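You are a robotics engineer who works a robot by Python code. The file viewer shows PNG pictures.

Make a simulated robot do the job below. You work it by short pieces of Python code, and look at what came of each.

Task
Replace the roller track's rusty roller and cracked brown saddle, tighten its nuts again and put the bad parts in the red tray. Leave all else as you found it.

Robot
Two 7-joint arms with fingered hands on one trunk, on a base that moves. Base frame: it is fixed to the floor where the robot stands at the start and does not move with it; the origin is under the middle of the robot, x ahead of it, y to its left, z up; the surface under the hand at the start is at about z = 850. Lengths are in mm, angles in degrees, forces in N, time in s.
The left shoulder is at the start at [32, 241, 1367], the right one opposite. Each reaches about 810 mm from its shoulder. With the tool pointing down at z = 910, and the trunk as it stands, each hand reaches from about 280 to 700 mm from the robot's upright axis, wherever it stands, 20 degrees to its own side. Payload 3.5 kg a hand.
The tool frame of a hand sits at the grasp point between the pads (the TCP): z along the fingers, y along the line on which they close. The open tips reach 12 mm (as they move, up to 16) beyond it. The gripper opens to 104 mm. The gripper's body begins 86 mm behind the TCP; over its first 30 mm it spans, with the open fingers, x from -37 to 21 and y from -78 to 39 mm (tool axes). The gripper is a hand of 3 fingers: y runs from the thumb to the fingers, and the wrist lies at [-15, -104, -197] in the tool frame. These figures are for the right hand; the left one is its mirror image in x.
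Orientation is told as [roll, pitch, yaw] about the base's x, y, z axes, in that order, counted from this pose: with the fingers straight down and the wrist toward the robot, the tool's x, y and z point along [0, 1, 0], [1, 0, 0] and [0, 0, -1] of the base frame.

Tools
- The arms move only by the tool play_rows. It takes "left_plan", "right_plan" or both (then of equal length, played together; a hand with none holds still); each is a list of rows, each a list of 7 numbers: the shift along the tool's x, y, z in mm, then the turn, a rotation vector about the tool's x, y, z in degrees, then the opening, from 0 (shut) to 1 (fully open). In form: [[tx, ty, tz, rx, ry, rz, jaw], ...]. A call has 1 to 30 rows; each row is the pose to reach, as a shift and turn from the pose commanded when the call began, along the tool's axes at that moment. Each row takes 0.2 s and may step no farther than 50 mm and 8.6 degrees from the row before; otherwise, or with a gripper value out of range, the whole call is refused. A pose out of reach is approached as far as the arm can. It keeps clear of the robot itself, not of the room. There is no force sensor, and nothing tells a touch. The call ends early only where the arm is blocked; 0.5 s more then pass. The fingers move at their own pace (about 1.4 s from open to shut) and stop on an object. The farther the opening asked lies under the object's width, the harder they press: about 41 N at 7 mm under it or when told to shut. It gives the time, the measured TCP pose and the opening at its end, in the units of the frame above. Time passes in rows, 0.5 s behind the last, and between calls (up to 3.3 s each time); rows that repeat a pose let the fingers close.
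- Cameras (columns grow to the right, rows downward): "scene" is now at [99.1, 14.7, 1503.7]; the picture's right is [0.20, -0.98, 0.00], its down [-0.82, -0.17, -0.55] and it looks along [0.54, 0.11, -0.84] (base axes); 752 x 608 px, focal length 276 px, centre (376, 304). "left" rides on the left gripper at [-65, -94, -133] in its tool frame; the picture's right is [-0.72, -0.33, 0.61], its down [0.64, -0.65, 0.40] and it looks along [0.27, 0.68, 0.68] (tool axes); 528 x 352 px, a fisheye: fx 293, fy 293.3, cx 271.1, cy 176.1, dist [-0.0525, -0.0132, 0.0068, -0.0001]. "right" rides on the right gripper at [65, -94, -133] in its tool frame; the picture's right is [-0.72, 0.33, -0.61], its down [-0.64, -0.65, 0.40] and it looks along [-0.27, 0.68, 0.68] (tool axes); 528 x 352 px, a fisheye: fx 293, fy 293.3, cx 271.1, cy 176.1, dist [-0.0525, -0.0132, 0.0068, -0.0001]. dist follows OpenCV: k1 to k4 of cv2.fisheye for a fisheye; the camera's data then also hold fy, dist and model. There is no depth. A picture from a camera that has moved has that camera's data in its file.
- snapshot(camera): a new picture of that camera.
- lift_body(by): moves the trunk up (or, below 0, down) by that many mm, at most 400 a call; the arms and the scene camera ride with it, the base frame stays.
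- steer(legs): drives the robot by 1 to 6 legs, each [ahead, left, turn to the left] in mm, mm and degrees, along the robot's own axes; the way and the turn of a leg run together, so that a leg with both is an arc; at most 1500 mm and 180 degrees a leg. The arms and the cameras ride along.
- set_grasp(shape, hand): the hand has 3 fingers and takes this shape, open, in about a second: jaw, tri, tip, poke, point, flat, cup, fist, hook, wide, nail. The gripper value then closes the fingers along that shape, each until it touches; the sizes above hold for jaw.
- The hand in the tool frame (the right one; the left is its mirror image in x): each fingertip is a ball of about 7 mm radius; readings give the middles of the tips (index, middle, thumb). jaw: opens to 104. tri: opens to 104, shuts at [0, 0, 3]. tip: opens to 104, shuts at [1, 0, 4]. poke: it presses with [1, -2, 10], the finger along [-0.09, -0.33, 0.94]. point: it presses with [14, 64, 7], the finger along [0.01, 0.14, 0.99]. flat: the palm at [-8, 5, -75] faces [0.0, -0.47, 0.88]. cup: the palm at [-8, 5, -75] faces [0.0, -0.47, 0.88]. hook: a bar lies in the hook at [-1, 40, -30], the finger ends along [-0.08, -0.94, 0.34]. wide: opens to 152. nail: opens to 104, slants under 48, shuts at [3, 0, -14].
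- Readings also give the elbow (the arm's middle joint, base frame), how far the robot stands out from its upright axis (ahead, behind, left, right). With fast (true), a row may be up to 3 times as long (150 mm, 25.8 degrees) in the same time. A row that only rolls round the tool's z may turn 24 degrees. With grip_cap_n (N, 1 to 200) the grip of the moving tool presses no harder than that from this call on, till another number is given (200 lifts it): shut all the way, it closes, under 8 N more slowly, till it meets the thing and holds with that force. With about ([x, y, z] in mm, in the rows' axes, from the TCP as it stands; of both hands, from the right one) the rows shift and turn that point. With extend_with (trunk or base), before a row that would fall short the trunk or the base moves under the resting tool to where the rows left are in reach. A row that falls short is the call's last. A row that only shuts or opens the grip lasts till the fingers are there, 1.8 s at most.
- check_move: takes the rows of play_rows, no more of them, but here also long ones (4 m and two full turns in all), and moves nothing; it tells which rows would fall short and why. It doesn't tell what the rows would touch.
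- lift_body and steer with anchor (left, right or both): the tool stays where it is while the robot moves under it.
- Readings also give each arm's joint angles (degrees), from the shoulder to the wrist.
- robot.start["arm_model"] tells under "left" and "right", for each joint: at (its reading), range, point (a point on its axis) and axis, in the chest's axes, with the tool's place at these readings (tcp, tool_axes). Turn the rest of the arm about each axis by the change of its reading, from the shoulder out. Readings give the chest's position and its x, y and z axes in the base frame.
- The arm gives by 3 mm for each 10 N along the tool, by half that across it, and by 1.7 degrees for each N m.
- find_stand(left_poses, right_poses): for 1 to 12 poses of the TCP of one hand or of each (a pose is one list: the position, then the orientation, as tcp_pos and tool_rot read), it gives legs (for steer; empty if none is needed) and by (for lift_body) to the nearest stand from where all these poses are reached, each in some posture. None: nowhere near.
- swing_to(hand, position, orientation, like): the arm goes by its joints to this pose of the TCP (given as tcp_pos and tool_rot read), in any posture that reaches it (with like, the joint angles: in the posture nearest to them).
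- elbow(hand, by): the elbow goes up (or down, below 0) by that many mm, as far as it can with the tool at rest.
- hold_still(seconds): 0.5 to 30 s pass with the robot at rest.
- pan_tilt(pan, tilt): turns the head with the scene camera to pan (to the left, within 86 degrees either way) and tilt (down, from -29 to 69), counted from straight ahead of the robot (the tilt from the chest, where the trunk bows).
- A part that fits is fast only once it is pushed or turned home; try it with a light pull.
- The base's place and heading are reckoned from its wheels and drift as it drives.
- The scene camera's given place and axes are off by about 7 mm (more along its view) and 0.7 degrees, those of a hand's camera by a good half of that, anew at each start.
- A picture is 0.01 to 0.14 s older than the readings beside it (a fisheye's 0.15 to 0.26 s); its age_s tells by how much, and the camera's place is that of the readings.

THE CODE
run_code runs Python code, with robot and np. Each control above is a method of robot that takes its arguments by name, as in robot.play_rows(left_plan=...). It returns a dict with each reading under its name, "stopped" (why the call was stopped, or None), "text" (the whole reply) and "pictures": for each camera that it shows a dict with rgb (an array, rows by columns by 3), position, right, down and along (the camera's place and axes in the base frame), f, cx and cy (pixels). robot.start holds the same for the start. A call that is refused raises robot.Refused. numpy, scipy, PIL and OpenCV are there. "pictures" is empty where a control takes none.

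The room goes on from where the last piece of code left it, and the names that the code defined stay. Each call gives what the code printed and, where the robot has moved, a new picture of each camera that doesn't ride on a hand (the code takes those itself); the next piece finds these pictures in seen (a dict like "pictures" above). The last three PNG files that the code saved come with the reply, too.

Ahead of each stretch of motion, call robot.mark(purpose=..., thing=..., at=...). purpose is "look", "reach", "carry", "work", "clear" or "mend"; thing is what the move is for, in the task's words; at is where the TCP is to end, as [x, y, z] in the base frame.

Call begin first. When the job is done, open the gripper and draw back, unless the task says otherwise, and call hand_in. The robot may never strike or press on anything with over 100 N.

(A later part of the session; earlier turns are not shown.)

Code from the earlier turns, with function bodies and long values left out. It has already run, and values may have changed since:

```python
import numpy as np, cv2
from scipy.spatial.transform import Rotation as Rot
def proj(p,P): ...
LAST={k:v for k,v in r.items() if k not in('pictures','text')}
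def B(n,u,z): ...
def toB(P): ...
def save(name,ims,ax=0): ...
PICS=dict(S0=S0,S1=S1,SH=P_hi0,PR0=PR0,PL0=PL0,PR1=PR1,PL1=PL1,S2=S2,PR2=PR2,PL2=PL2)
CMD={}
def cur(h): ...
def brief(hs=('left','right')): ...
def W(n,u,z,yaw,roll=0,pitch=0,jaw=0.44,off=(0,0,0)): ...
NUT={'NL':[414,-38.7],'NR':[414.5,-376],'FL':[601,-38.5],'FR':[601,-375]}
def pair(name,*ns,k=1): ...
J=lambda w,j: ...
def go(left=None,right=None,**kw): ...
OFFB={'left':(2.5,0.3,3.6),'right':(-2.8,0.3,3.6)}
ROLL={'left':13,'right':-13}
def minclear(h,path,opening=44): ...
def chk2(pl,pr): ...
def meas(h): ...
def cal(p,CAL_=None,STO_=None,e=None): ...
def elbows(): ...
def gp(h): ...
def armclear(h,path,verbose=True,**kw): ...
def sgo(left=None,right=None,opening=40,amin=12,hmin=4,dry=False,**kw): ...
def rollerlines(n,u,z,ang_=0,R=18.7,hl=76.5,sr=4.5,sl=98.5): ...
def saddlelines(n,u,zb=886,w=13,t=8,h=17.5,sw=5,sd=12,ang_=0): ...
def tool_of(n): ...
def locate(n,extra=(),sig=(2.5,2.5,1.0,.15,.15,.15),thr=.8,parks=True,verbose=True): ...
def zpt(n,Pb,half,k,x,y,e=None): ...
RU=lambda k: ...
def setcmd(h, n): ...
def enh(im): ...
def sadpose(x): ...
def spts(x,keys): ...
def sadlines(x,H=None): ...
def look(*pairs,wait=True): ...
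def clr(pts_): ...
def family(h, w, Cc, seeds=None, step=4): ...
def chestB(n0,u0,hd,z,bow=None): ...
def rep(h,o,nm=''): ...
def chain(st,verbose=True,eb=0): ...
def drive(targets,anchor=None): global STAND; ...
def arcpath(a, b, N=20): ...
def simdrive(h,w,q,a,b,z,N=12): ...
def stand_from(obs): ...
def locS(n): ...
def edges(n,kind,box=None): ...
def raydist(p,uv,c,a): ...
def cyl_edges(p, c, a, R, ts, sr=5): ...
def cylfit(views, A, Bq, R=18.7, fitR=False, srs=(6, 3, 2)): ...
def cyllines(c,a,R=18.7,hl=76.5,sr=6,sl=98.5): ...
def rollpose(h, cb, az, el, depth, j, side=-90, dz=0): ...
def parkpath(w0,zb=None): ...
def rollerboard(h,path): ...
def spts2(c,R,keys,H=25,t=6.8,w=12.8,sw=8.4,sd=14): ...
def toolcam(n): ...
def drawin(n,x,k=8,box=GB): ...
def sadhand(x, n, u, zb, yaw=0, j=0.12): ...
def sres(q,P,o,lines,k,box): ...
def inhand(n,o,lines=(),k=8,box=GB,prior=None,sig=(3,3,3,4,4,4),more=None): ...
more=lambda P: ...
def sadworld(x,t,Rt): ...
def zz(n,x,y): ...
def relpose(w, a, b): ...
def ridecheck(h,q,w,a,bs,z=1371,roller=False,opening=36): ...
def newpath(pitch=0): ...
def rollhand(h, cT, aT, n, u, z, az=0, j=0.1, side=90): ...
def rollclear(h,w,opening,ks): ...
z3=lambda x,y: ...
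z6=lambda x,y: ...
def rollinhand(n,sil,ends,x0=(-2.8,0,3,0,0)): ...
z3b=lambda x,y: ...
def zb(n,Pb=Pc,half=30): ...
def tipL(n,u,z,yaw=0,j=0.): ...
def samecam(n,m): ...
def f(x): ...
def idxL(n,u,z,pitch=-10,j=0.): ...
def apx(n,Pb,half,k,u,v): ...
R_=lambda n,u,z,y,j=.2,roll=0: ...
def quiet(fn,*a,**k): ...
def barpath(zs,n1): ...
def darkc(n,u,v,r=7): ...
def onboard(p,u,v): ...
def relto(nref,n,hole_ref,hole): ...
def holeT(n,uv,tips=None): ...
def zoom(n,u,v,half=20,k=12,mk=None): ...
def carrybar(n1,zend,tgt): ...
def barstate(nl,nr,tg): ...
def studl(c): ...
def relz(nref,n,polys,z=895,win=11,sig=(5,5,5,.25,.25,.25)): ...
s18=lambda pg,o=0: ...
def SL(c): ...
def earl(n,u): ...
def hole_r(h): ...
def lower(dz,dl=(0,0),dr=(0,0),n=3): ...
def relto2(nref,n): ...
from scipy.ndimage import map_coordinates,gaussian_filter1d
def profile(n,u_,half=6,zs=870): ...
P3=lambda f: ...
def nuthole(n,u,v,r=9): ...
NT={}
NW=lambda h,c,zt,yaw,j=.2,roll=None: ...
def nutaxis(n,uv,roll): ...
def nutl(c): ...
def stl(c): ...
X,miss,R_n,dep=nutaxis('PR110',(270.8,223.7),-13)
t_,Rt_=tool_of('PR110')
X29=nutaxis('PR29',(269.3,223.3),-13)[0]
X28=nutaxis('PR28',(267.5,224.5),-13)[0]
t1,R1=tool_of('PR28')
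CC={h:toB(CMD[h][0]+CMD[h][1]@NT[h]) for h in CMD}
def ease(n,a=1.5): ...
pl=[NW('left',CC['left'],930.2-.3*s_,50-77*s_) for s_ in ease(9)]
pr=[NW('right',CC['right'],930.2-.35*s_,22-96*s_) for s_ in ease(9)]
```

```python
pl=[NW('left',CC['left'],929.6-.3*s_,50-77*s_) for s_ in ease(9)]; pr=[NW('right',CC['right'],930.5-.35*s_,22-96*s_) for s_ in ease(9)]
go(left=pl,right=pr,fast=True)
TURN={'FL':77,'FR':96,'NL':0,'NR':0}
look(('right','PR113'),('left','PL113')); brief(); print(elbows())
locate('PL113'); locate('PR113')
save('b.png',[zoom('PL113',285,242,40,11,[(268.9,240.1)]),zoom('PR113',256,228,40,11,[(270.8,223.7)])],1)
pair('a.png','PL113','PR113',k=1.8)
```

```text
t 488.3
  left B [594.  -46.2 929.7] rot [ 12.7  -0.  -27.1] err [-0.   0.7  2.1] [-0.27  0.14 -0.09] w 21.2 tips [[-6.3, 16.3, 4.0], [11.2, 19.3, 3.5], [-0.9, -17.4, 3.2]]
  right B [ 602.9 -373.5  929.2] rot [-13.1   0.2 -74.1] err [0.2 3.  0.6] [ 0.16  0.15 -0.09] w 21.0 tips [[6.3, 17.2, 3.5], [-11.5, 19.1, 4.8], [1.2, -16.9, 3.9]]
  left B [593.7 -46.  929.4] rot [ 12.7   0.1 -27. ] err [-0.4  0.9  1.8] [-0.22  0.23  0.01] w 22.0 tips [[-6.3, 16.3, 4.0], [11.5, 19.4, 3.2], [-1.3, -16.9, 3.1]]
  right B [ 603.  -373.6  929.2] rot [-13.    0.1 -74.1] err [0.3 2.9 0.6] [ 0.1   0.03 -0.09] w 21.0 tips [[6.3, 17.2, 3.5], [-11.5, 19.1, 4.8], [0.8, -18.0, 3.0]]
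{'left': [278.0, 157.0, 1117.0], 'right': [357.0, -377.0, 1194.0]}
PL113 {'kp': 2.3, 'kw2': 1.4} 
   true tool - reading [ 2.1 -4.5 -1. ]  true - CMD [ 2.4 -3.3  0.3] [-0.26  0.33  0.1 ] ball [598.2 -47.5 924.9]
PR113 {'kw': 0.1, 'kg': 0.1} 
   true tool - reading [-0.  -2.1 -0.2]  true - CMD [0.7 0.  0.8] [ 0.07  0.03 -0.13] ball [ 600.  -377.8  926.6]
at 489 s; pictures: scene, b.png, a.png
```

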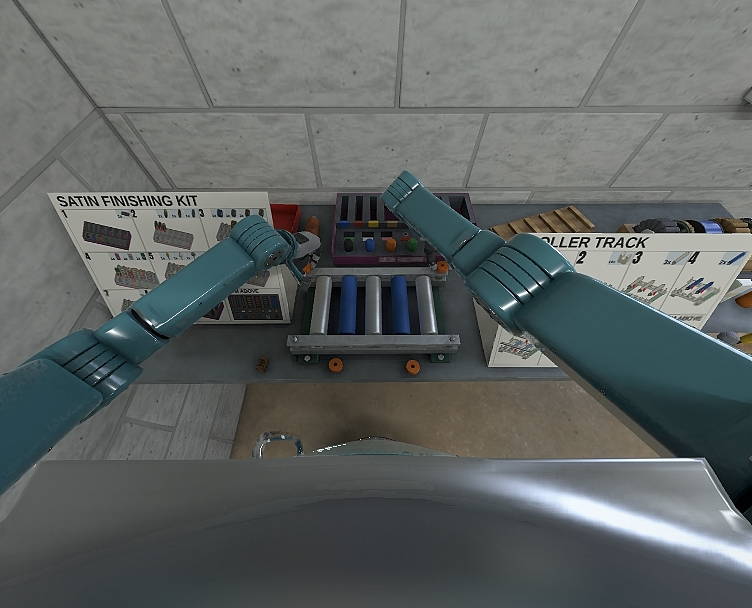

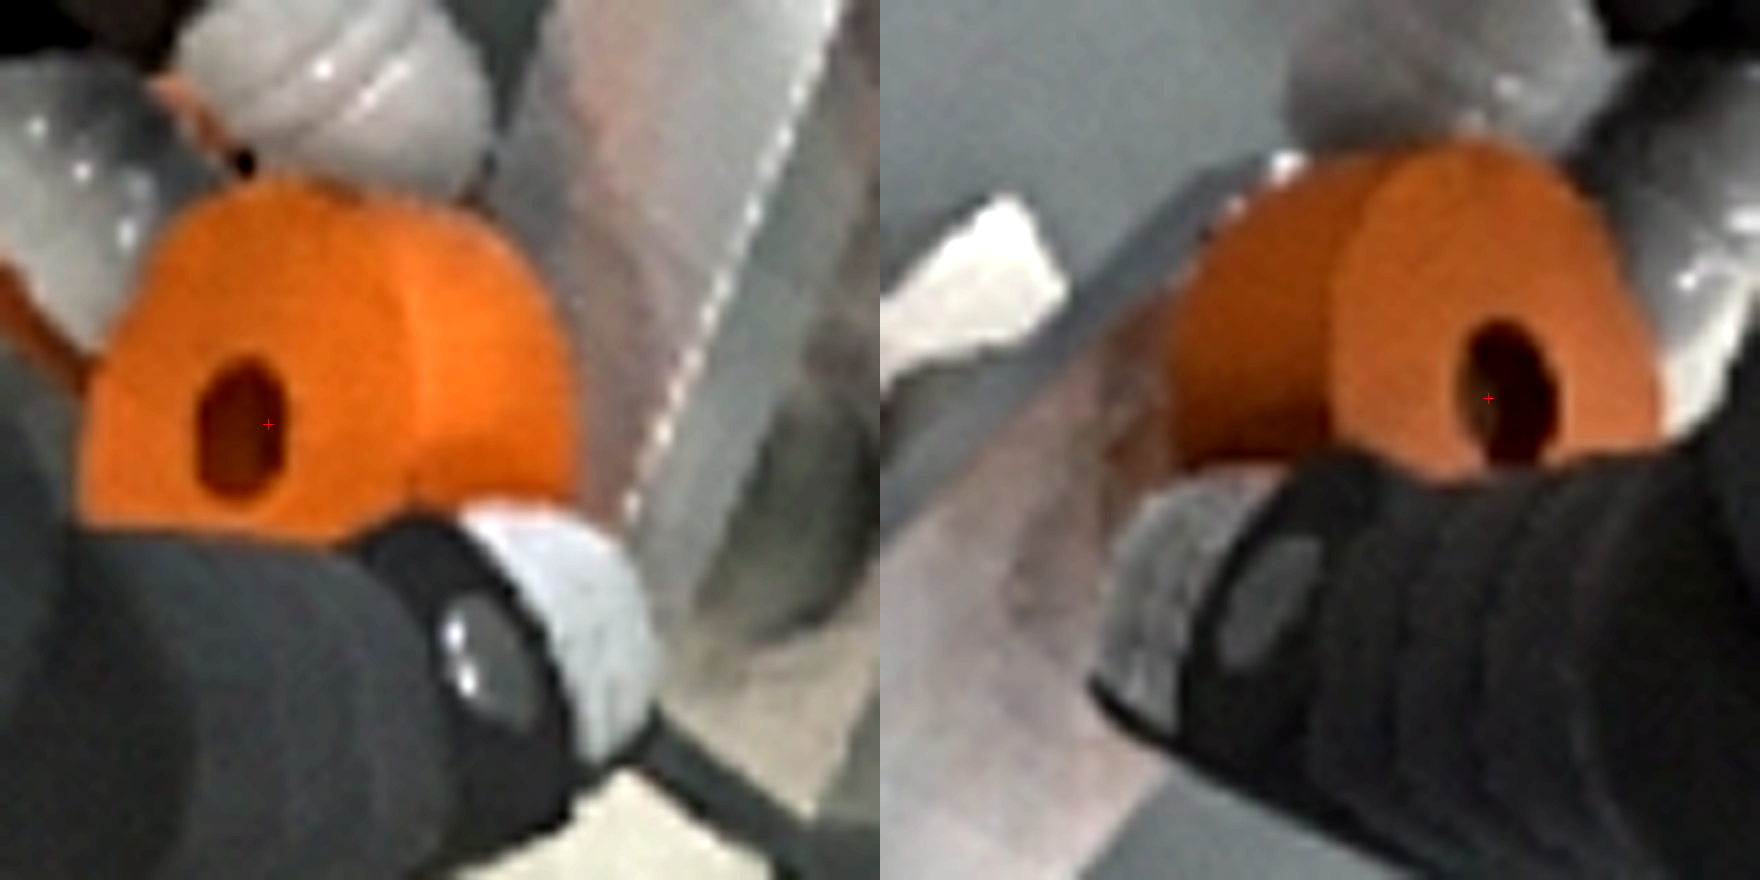

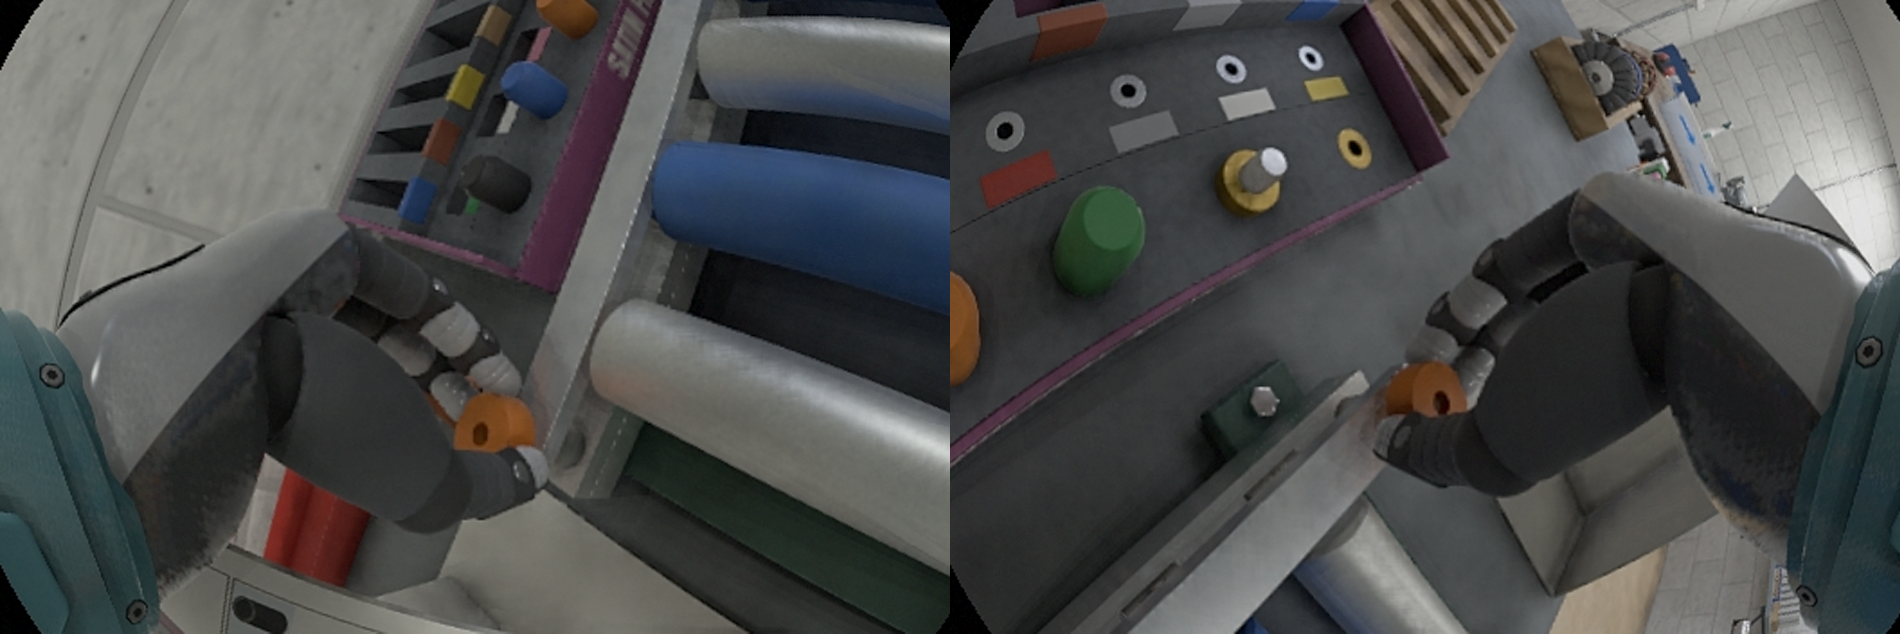

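```python
C2={'left':(598.0,-42.6),'right':(598.5,-378.9)}; RNG={'left':(72,-27),'right':(22,-76)}; YNOW={'left':-27,'right':-74}; ZB={'left':927.2,'right':927.4}; RL=dict(ROLL); FN={'left':'FL','right':'FR'}
def tarc(h,y0,y1,z0,z1,j,n,c0=None):
    out=[]
    for s_ in ease(n):
        c=np.array(C2[h]) if c0 is None else np.array(c0)+(np.array(C2[h])-c0)*s_
        out.append(W(c[0],c[1],z0+(z1-z0)*s_,y0+(y1-y0)*s_,RL[h],jaw=j,off=OFFB[h]))
    return out
def tcycle(hands=('left','right'),cap=22,push=.4,nf=9,nb=7,jo=.42,jg=.2,rng=None,pitch=1.28,quiet=True):
    P={}; rng=rng or RNG
    for h in hands:
        y0,y1=rng[h]; g=gp(h); dz=pitch*(y0-y1)/360
        back=tarc(h,YNOW[h],y0,g[2],ZB[h],jo,nb,g[:2])
        P[h]=[J(cur(h),jo)]+back+[J(back[-1],jg)]+tarc(h,y0,y1,ZB[h],ZB[h]-dz-push,jg,nf)
    go(**P,fast=True,grip_cap_n=cap,quiet=quiet)
    for h in hands:
        y0,y1=rng[h]; YNOW[h]=y1; ZB[h]-=pitch*(y0-y1)/360; TURN[FN[h]]+=y0-y1
def errs(hs=('left','right')):
    o=[]
    for h in hs:
        p_,R_m=meas(h); o.append('%s e%s rz %.2f w %.1f'%(h[0],toB(p_-CMD[h][0]).round(1),np.degrees(Rot.from_matrix(R_m@CMD[h][1].T).as_rotvec()[2]),LAST[h+'_width']))
    return ' | '.join(o)
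NP=114
def strokes(k,hands=('left','right'),name='b.png',**kw):
    global NP
    ims=[]
    for i in range(k):
        tcycle(hands,**kw); look(*[(h,'P'+h[0].upper()+str(NP)) for h in hands],wait=False)
        print(NP,{h:TURN[FN[h]] for h in hands},errs(hands),'t',LAST['clock'])
        ims.append(np.concatenate([zoom('P'+h[0].upper()+str(NP),*((278,240) if h=='left' else (263,225)),32,6,[]) for h in hands],0)); NP+=1
    save(name,ims,1)
strokes(3); print(elbows(),LAST['left_joint angles'],LAST['right_joint angles'])
```

```text
114 {'left': 176, 'right': 194} l e[-2.6  1.8 -0.7] rz -0.39 w 22.8 | r e[-0.8  3.2 -0.2] rz -0.19 w 21.6 t 494.9
115 {'left': 275, 'right': 292} l e[-0.2  1.2  1. ] rz 0.01 w 21.0 | r e[0.4 3.1 0.6] rz -0.29 w 21.3 t 501.2
116 {'left': 374, 'right': 390} l e[-0.4  0.3 -0.4] rz -0.09 w 22.9 | r e[0.2 3.1 1.1] rz -0.19 w 23.1 t 507.1
{'left': [317.0, 183.0, 1190.0], 'right': [364.0, -383.0, 1210.0]} [59.5, 36.4, -81.8, 91.6, 29.5, -54.6, 38.3] [67.3, -7.6, -72.2, 24.0, 29.0, -98.0, 105.1]
at 507 s; pictures: scene, b.png
```

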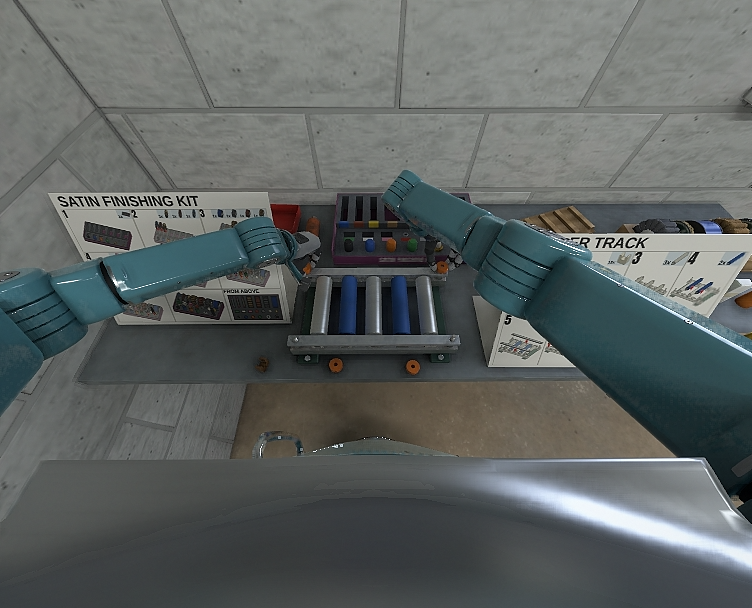

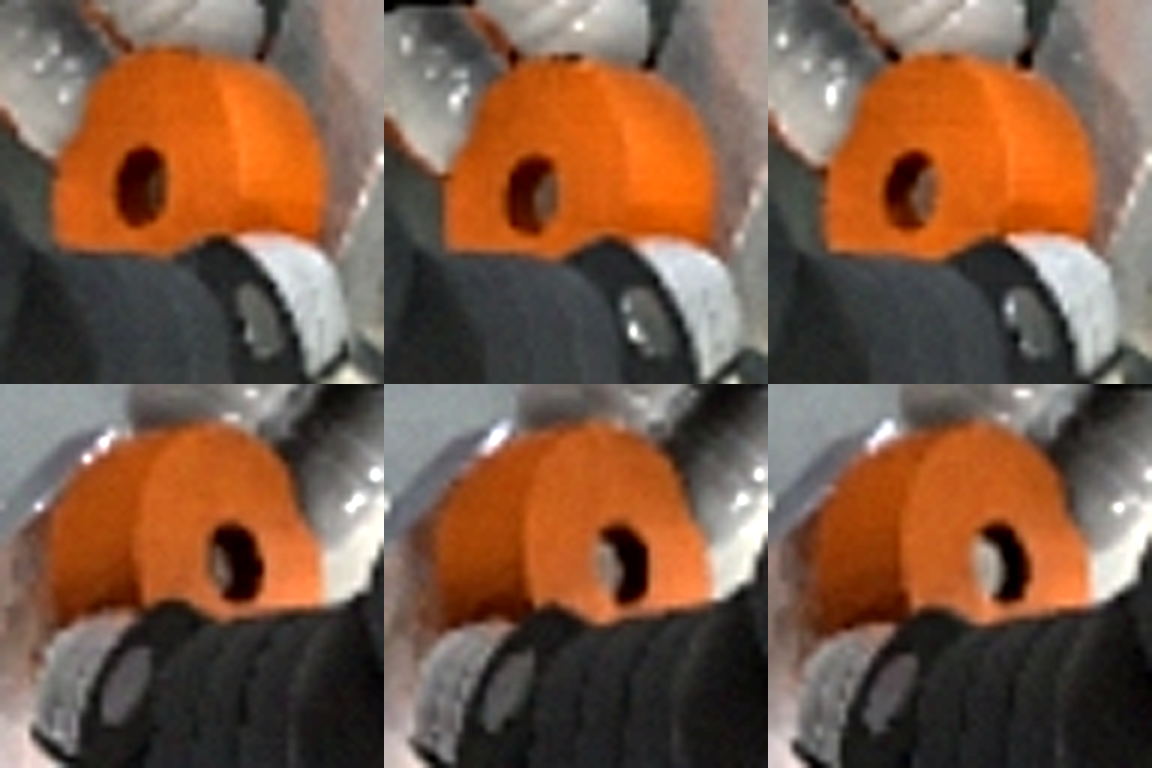

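```python
strokes(7); print(elbows(),LAST['left_joint angles'],LAST['right_joint angles'])
save('a.png',[zoom('PL24',278,240,32,6,[]),zoom('PR24',263,225,32,6,[])],0)
```

```text
117 {'left': 473, 'right': 488} l e[-1.7  1.1  0.6] rz -0.29 w 24.9 | r e[-0.3  2.5  1.1] rz -0.19 w 22.6 t 513.2
118 {'left': 572, 'right': 586} l e[-0.3 -1.1  0. ] rz -0.29 w 22.0 | r e[-0.4  2.4  1.2] rz -0.09 w 22.7 t 519.4
119 {'left': 671, 'right': 684} l e[-0.5  0.3  2.2] rz -0.49 w 22.5 | r e[-1.5  2.4  0.6] rz -0.49 w 22.1 t 525.5
120 {'left': 770, 'right': 782} l e[-0.5  0.1  2.7] rz -0.19 w 21.0 | r e[-0.5  0.8  0.8] rz 0.01 w 22.1 t 532.4
121 {'left': 869, 'right': 880} l e[-0.6  1.4  1.1] rz -0.29 w 22.5 | r e[ 0.   2.5 -0.5] rz -0.19 w 22.4 t 538.5
122 {'left': 968, 'right': 978} l e[-0.5  0.8  1. ] rz -0.29 w 22.2 | r e[1.9 3.1 0.7] rz 0.01 w 23.1 t 544.5
123 {'left': 1067, 'right': 1076} l e[-0.7  0.6  1.2] rz -0.09 w 23.2 | r e[1.5 2.7 0.6] rz -0.19 w 23.3 t 550.6
{'left': [331.0, 185.0, 1213.0], 'right': [366.0, -378.0, 1214.0]} [67.4, 36.5, -93.2, 91.5, 30.7, -51.3, 46.0] [68.5, -8.4, -77.0, 21.5, 34.1, -96.2, 105.0]
at 551 s; pictures: scene, a.png
```

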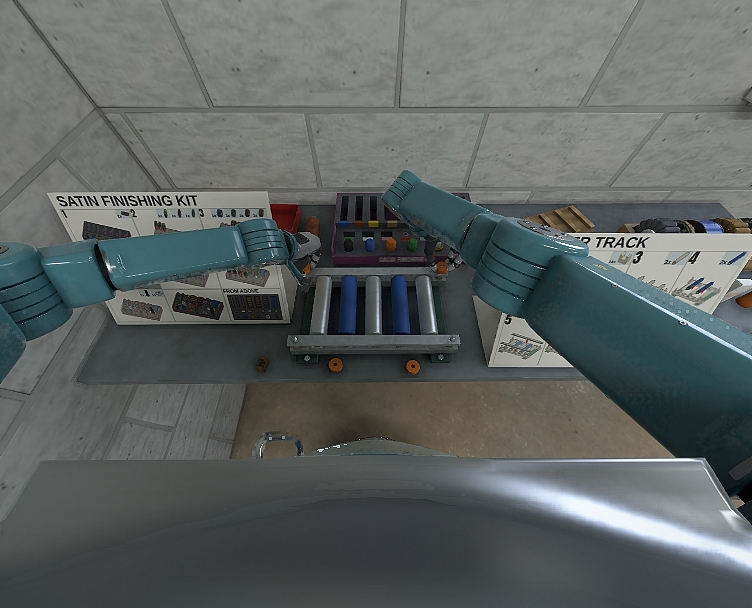

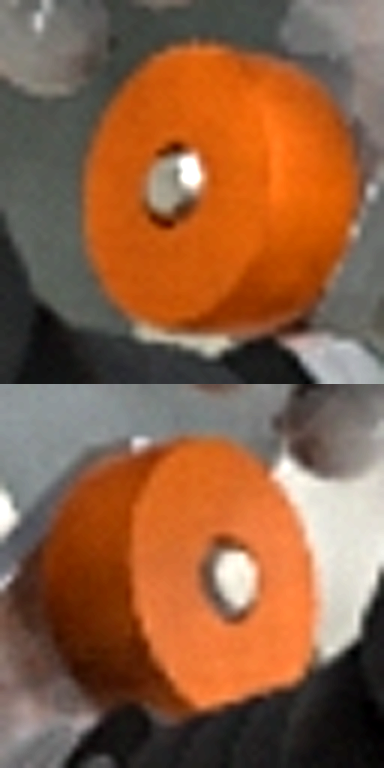

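```python
def show(ns,hands=('left','right'),name='b.png',k=7,half=24):
    save(name,[np.concatenate([zoom('P'+h[0].upper()+str(i),*((273,240) if h=='left' else (268,224)),half,k,[]) for h in hands],0) for i in ns],1)
show([117,120,122,123,24]); print(ZB)
```

```text
{'left': 923.6800000000003, 'right': 923.9155555555554}
at 551 s; pictures: b.png
```

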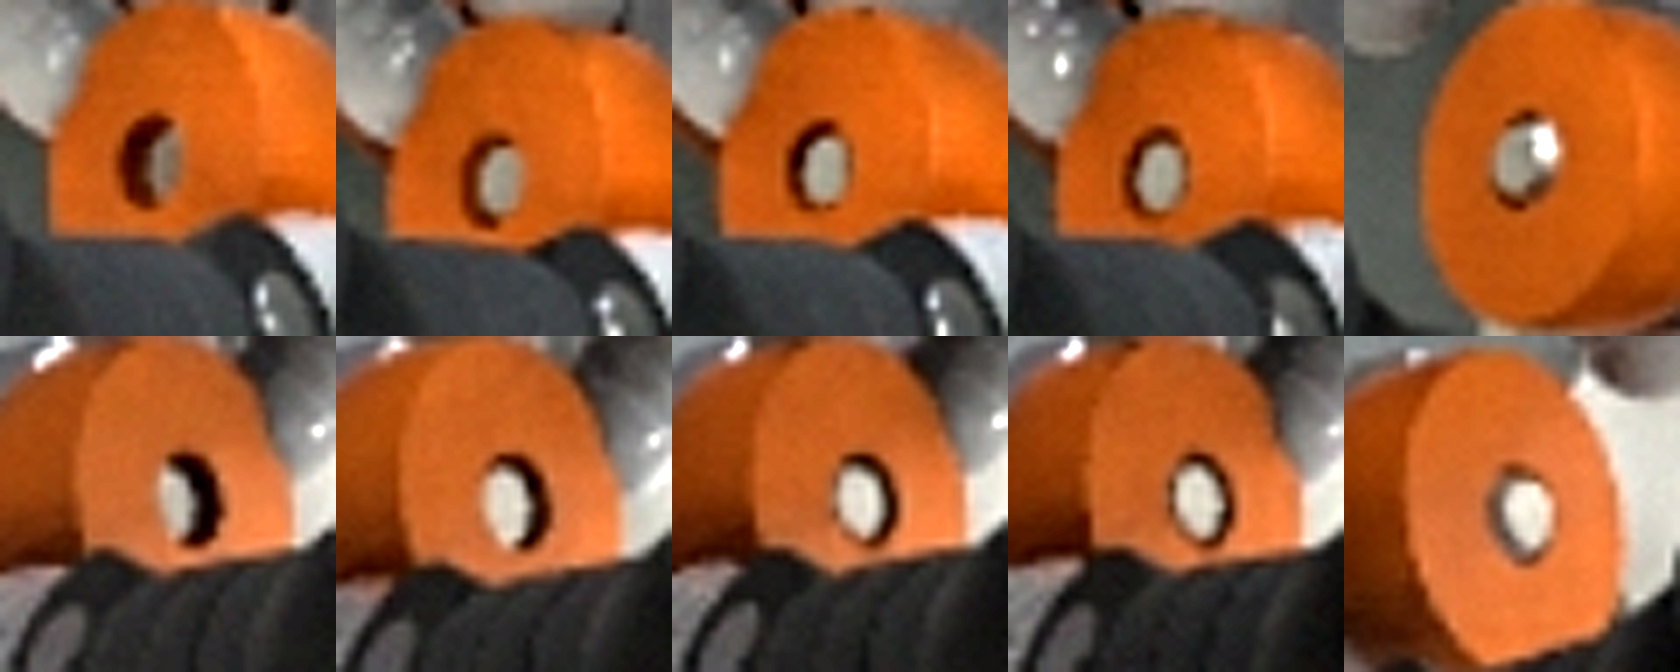

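```python
for i in range(3):
    for h in ZB: ZB[h]=max(ZB[h],923.2)
    strokes(1,name='a.png',push=.2)
show([NP-4,NP-3,NP-2,NP-1,24])
import os; os.remove('a.png')
```

```text
124 {'left': 1166, 'right': 1174} l e[-1.4  2.2 -0.2] rz -0.19 w 24.3 | r e[2.1 2.6 1.1] rz -0.39 w 22.4 t 556.5
125 {'left': 1265, 'right': 1272} l e[-0.2  0.6  0.9] rz -0.29 w 22.1 | r e[0.2 2.1 2.3] rz -0.29 w 21.1 t 562.7
126 {'left': 1364, 'right': 1370} l e[-2.7  0.5 -0.1] rz -0.09 w 23.7 | r e[0.2 2.5 2.2] rz -0.39 w 21.1 t 568.6
at 569 s; pictures: scene, b.png
```

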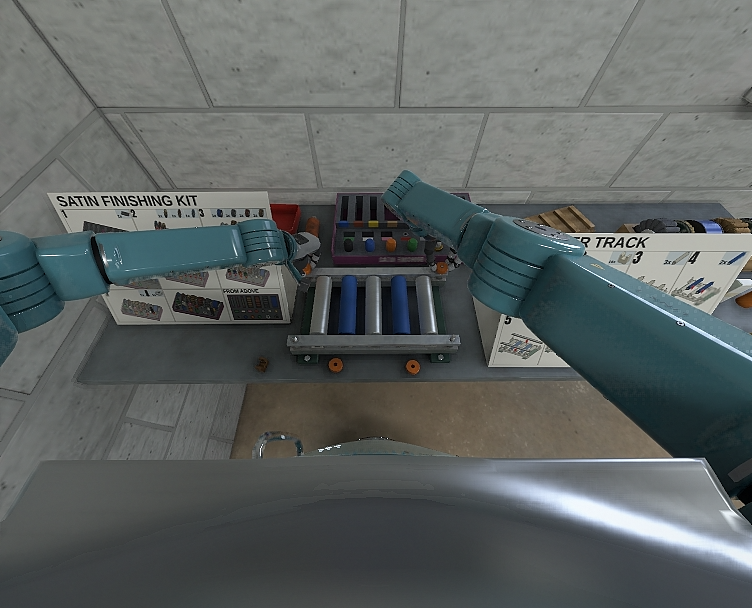

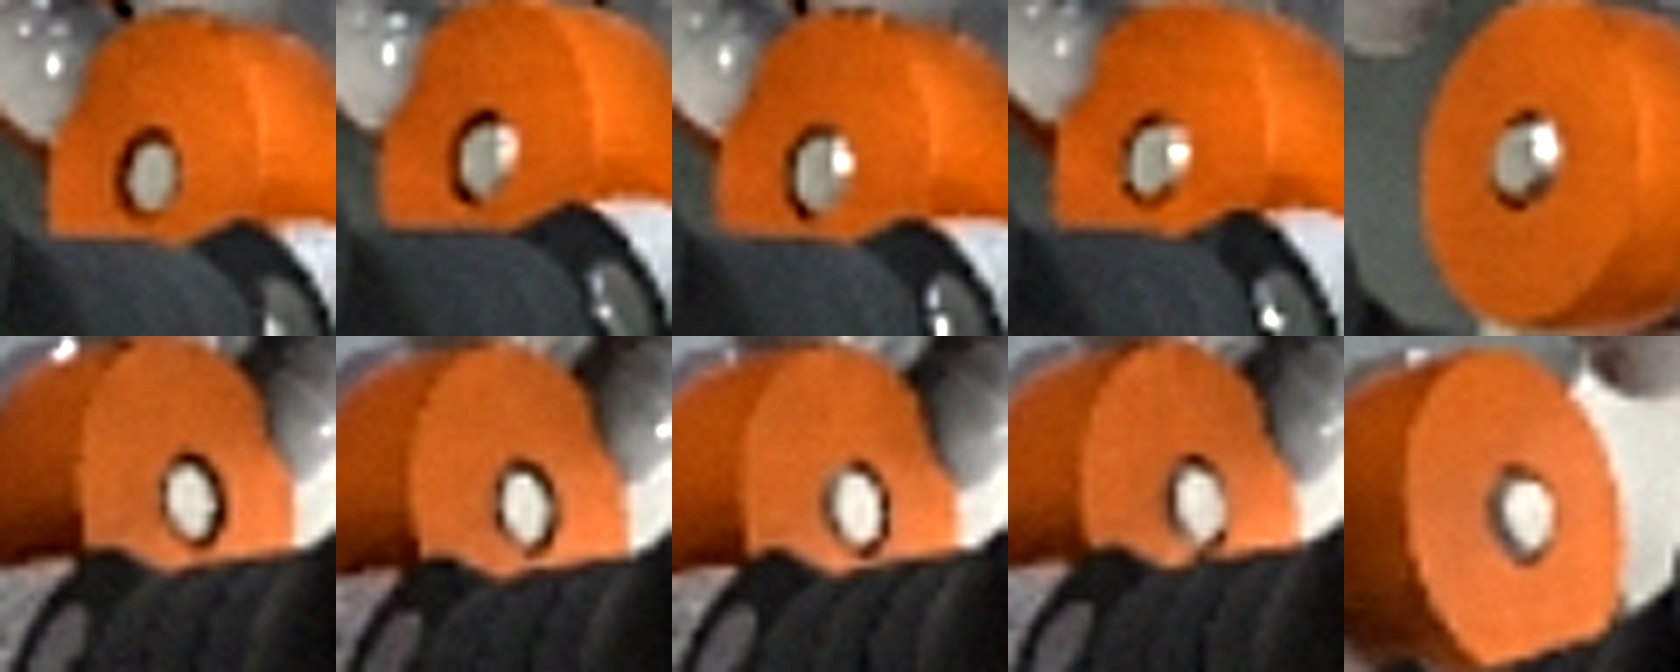

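```python
for h in ZB: ZB[h]=max(ZB[h],923.0)
strokes(1,name='a.png',push=0,cap=25); brief()
show([NP-4,NP-3,NP-2,NP-1,24]); os.remove('a.png')
```

```text
127 {'left': 1463, 'right': 1468} l e[-0.8  0.9  1.3] rz -0.29 w 21.9 | r e[-0.1  2.7  0.6] rz -0.19 w 21.0 t 574.5
  left B [595.5 -44.5 926.9] rot [ 13.3   0.1 -27.3] err [-0.8  0.9  1.3] [ 0.31 -0.05 -0.29] w 21.9 tips [[-5.9, 15.3, 2.6], [11.1, 19.1, 4.0], [0.7, -18.3, 2.8]]
  right B [ 601.7 -375.   926.1] rot [-13.1   0.1 -76.2] err [-0.1  2.7  0.6] [ 0.07  0.12 -0.19] w 21.0 tips [[5.6, 16.0, 4.1], [-10.5, 17.4, 3.9], [0.5, -19.1, 2.9]]
at 575 s; pictures: scene, b.png
```

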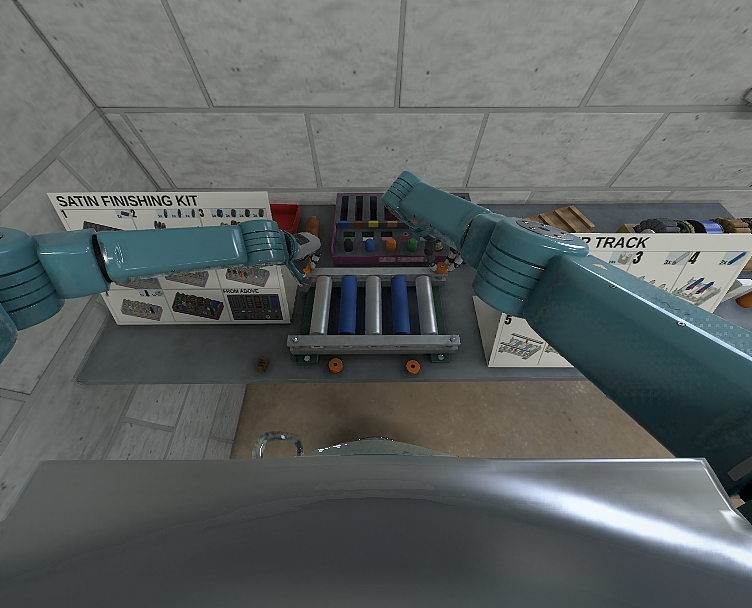

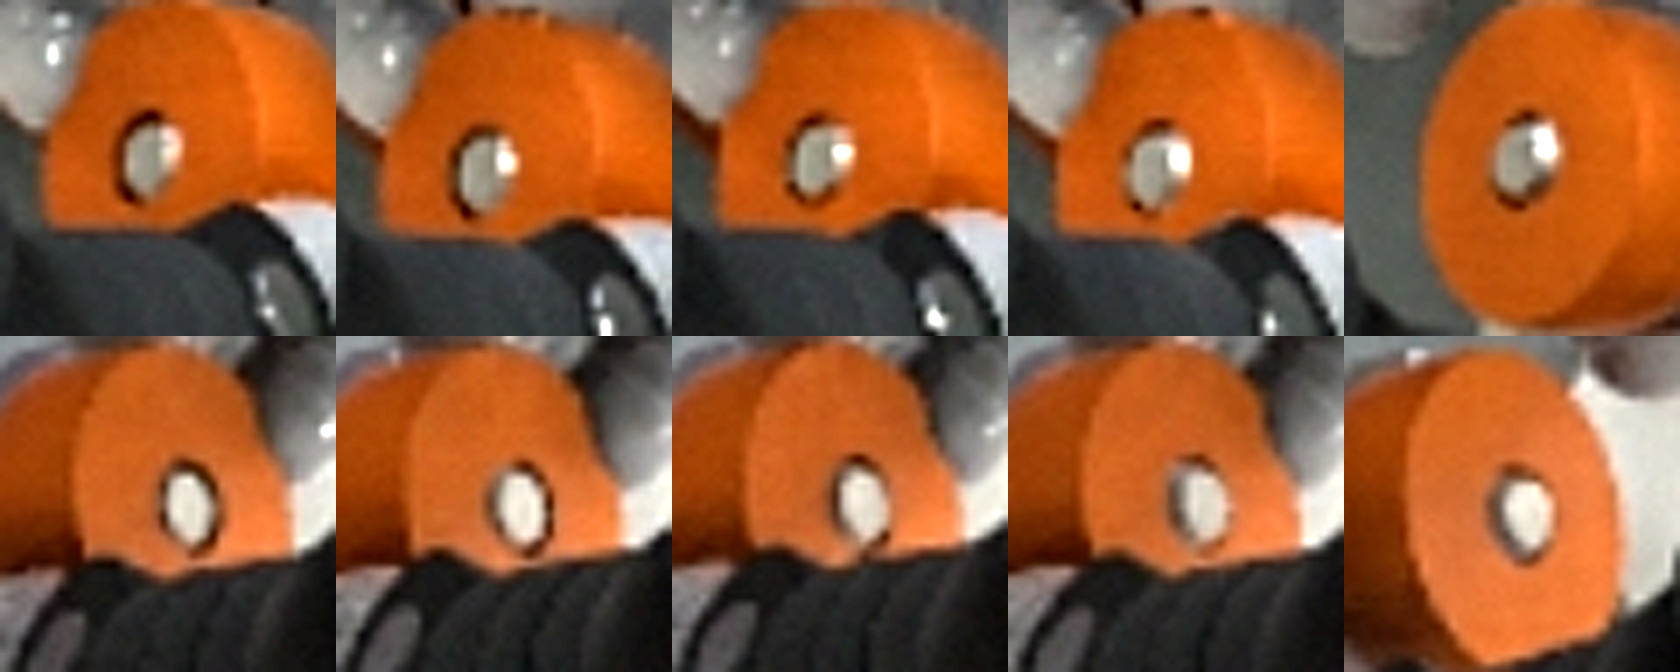

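```python
for h in ZB: ZB[h]=max(ZB[h],922.9)
strokes(1,name='a.png',push=0,cap=28,nf=12); brief()
show([NP-4,NP-3,NP-2,NP-1,24]); os.remove('a.png')
```

```text
128 {'left': 1562, 'right': 1566} l e[-1.   1.3  0.5] rz -0.29 w 22.3 | r e[0.1 3.  0.9] rz 0.11 w 20.9 t 581.2
  left B [595.3 -44.1 926. ] rot [ 13.1   0.  -27.3] err [-1.   1.3  0.5] [ 0.09 -0.05 -0.29] w 22.3 tips [[-5.6, 16.9, 3.6], [11.9, 17.6, 4.6], [-0.5, -18.1, 2.0]]
  right B [ 602.  -374.8  926.3] rot [-13.   -0.1 -75.9] err [0.1 3.  0.9] [-0.1  -0.02  0.11] w 20.9 tips [[5.6, 16.0, 4.1], [-11.0, 19.5, 3.9], [0.5, -19.1, 2.9]]
at 581 s; pictures: scene, b.png
```

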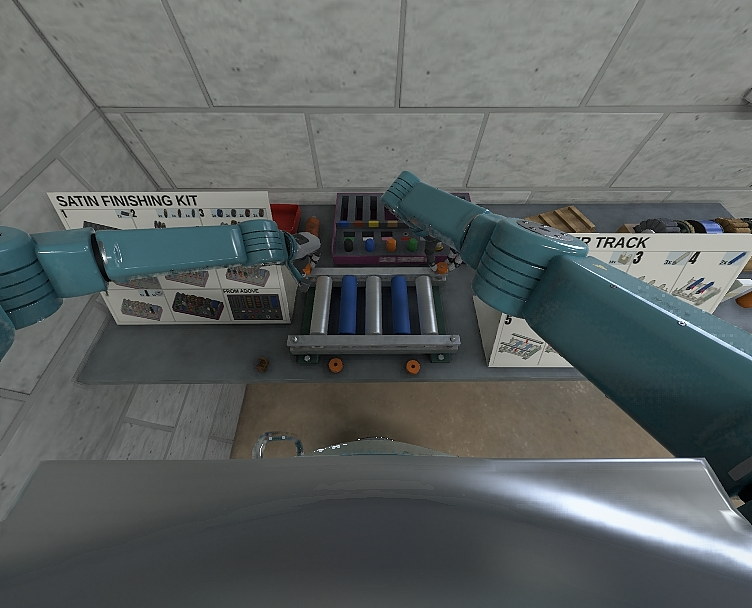

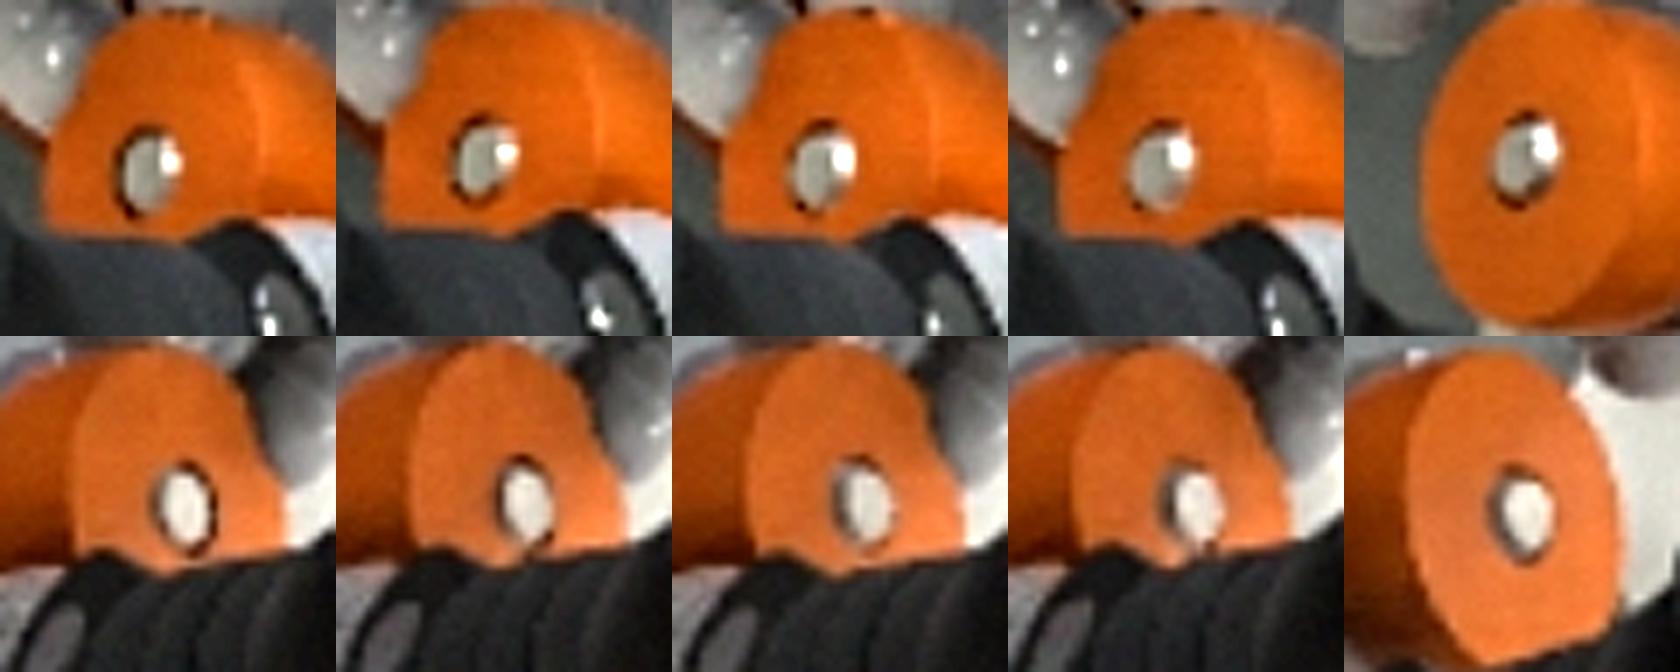

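```python
def protr(n,c,uv0,plot=None):
    p_=cal(PICS[n]); a=proj(p_,B(c[0],c[1],930))-proj(p_,B(c[0],c[1],922)); sc=np.linalg.norm(a)/8; a/=np.linalg.norm(a); b=np.array([-a[1],a[0]])
    im=PICS[n]['rgb'].astype(float); O=im[...,0]-im[...,2]; Bl=im[...,2]
    # centre across from the non-orange blob
    Y,X=np.mgrid[:O.shape[0],:O.shape[1]]; u,v=uv0
    for it in range(6):
        rr=np.hypot((X-u)/.85,Y-v); bg=np.percentile(O[(rr>8.5)&(rr<10)],70); w=np.clip(.7*bg-O,0,.3*bg)*(rr<8); u,v=(w*X).sum()/w.sum(),(w*Y).sum()/w.sum()
    s=np.arange(-12,22,.1); Q=np.array([u,v])+s[:,None,None]*a+np.linspace(-1.5,1.5,7)[None,:,None]*b
    o=map_coordinates(O,[Q[...,1],Q[...,0]],order=3).mean(1); bl=map_coordinates(Bl,[Q[...,1],Q[...,0]],order=3).mean(1)
    do=gaussian_filter1d(o,5,order=1); db=gaussian_filter1d(bl,5,order=1)
    m=(s>10); e_n=s[m][np.argmin(do[m])]; m=(s>0)&(s<8); e_s=s[m][np.argmin(db[m])]; m=(s<0)&(s>-8); e_h=s[m][np.argmin(do[m])]
    return round(e_n-e_s,2),round(e_s-e_h,2),round(sc,2)
for i in list(range(117,NP))+[24]: print(i,protr('PL%d'%i,NUT['FL'],(271,240)),protr('PR%d'%i,NUT['FR'],(271,224)))
```

```text
117 (np.float64(14.4), np.float64(4.4), np.float64(1.23)) (np.float64(13.9), np.float64(4.7), np.float64(1.23))
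118 (np.float64(13.6), np.float64(5.4), np.float64(1.22)) (np.float64(13.1), np.float64(5.3), np.float64(1.23))
119 (np.float64(13.4), np.float64(5.4), np.float64(1.22)) (np.float64(12.9), np.float64(5.8), np.float64(1.25))
120 (np.float64(12.8), np.float64(5.8), np.float64(1.22)) (np.float64(13.1), np.float64(6.2), np.float64(1.25))
121 (np.float64(12.4), np.float64(6.5), np.float64(1.23)) (np.float64(12.2), np.float64(6.3), np.float64(1.25))
122 (np.float64(12.2), np.float64(6.5), np.float64(1.23)) (np.float64(11.8), np.float64(7.0), np.float64(1.25))
123 (np.float64(11.9), np.float64(6.8), np.float64(1.24)) (np.float64(11.4), np.float64(7.3), np.float64(1.25))
124 (np.float64(11.4), np.float64(7.2), np.float64(1.24)) (np.float64(11.2), np.float64(7.1), np.float64(1.25))
125 (np.float64(11.3), np.float64(7.5), np.float64(1.24)) (np.float64(10.8), np.float64(7.8), np.float64(1.25))
126 (np.float64(11.2), np.float64(7.5), np.float64(1.24)) (np.float64(10.2), np.float64(8.1), np.float64(1.25))
127 (np.float64(10.5), np.float64(8.1), np.float64(1.24)) (np.float64(9.7), np.float64(8.5), np.float64(1.26))
128 (np.float64(10.0), np.float64(8.7), np.float64(1.25)) (np.float64(9.3), np.float64(9.2), np.float64(1.26))
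24 (np.float64(10.4), np.float64(9.0), np.float64(1.26)) (np.float64(9.8), np.float64(8.9), np.float64(1.25))
at 581 s; pictures: none, as the robot has not moved
```

```python
for h in ZB: ZB[h]=max(ZB[h],922.7)
strokes(1,name='a.png',push=0,cap=28,nf=12); brief()
i=NP-1; print(i,protr('PL%d'%i,NUT['FL'],(271,240)),protr('PR%d'%i,NUT['FR'],(271,224)))
show([NP-4,NP-3,NP-2,NP-1,24]); os.remove('a.png')
```

```text
129 {'left': 1661, 'right': 1664} l e[-2.6 -3.6  1.2] rz -0.49 w 22.7 | r e[2.2 2.2 0.2] rz -0.09 w 22.4 t 588.0
  left B [593.7 -48.9 926.5] rot [ 12.6   0.1 -27.5] err [-2.6 -3.6  1.2] [-0.31  0.27 -0.49] w 22.7 tips [[-5.5, 12.4, 2.8], [10.4, 19.1, 3.9], [-3.0, -17.5, 2.5]]
  right B [ 604.1 -375.6  925.4] rot [-12.9   0.1 -76.1] err [2.2 2.2 0.2] [ 0.12 -0.07 -0.09] w 22.4 tips [[6.9, 15.4, 2.6], [-11.6, 18.1, 3.1], [3.2, -18.2, 3.4]]
129 (np.float64(9.6), np.float64(9.4), np.float64(1.24)) (np.float64(10.1), np.float64(7.9), np.float64(1.26))
at 588 s; pictures: scene, b.png
```

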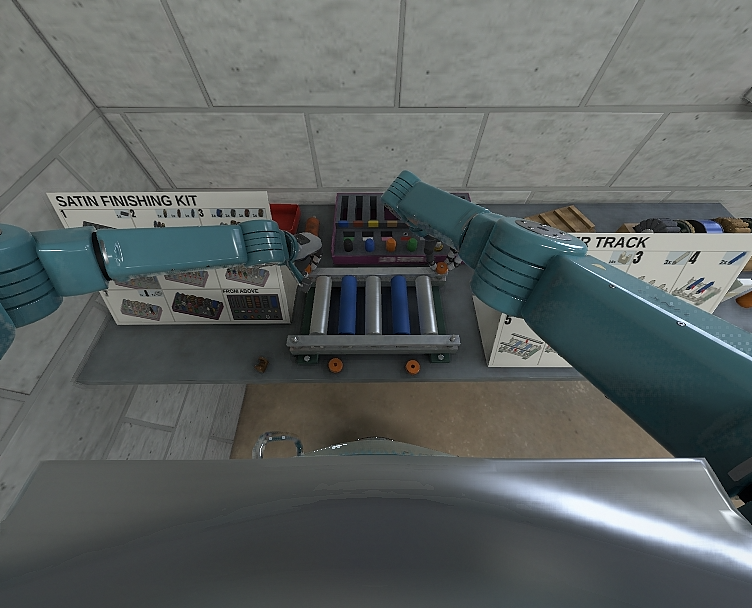

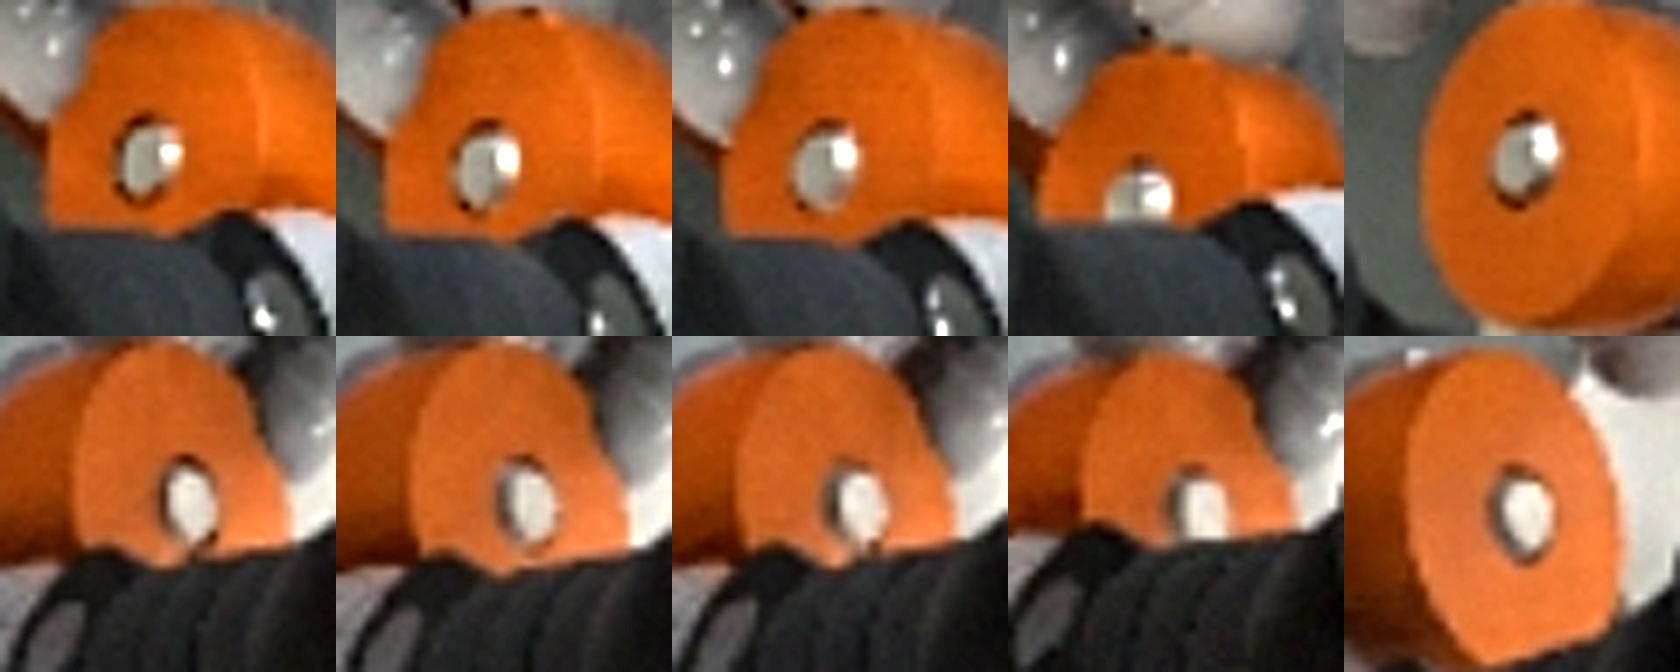

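```python
go(left=[J(cur('left'),.42)],right=[J(cur('right'),.42)])
look(('left','PL130'),('right','PR130')); NP=131
for i in (130,24): print(i,protr('PL%d'%i,NUT['FL'],(273,240)),protr('PR%d'%i,NUT['FR'],(269,224)))
show([130,24],k=14,half=30)
```

```text
t 589.4
  left B [596.4 -43.8 925. ] rot [ 12.9   0.  -27.2] err [ 0.1  1.6 -0.3] [-0.09  0.05 -0.19] w 44.9 tips [[-6.4, 29.5, 2.5], [11.1, 28.9, 4.1], [0.3, -30.3, 1.6]]
  right B [ 602.3 -374.6  924.5] rot [-13.1   0.  -76. ] err [ 0.4  3.2 -0.7] [-0.02  0.1   0.01] w 43.0 tips [[6.2, 27.9, 4.0], [-10.2, 28.0, 4.4], [0.6, -30.0, 3.1]]
130 (np.float64(10.2), np.float64(8.9), np.float64(1.26)) (np.float64(9.5), np.float64(9.1), np.float64(1.27))
24 (np.float64(10.4), np.float64(9.0), np.float64(1.26)) (np.float64(9.8), np.float64(8.9), np.float64(1.25))
at 590 s; pictures: scene, b.png
```

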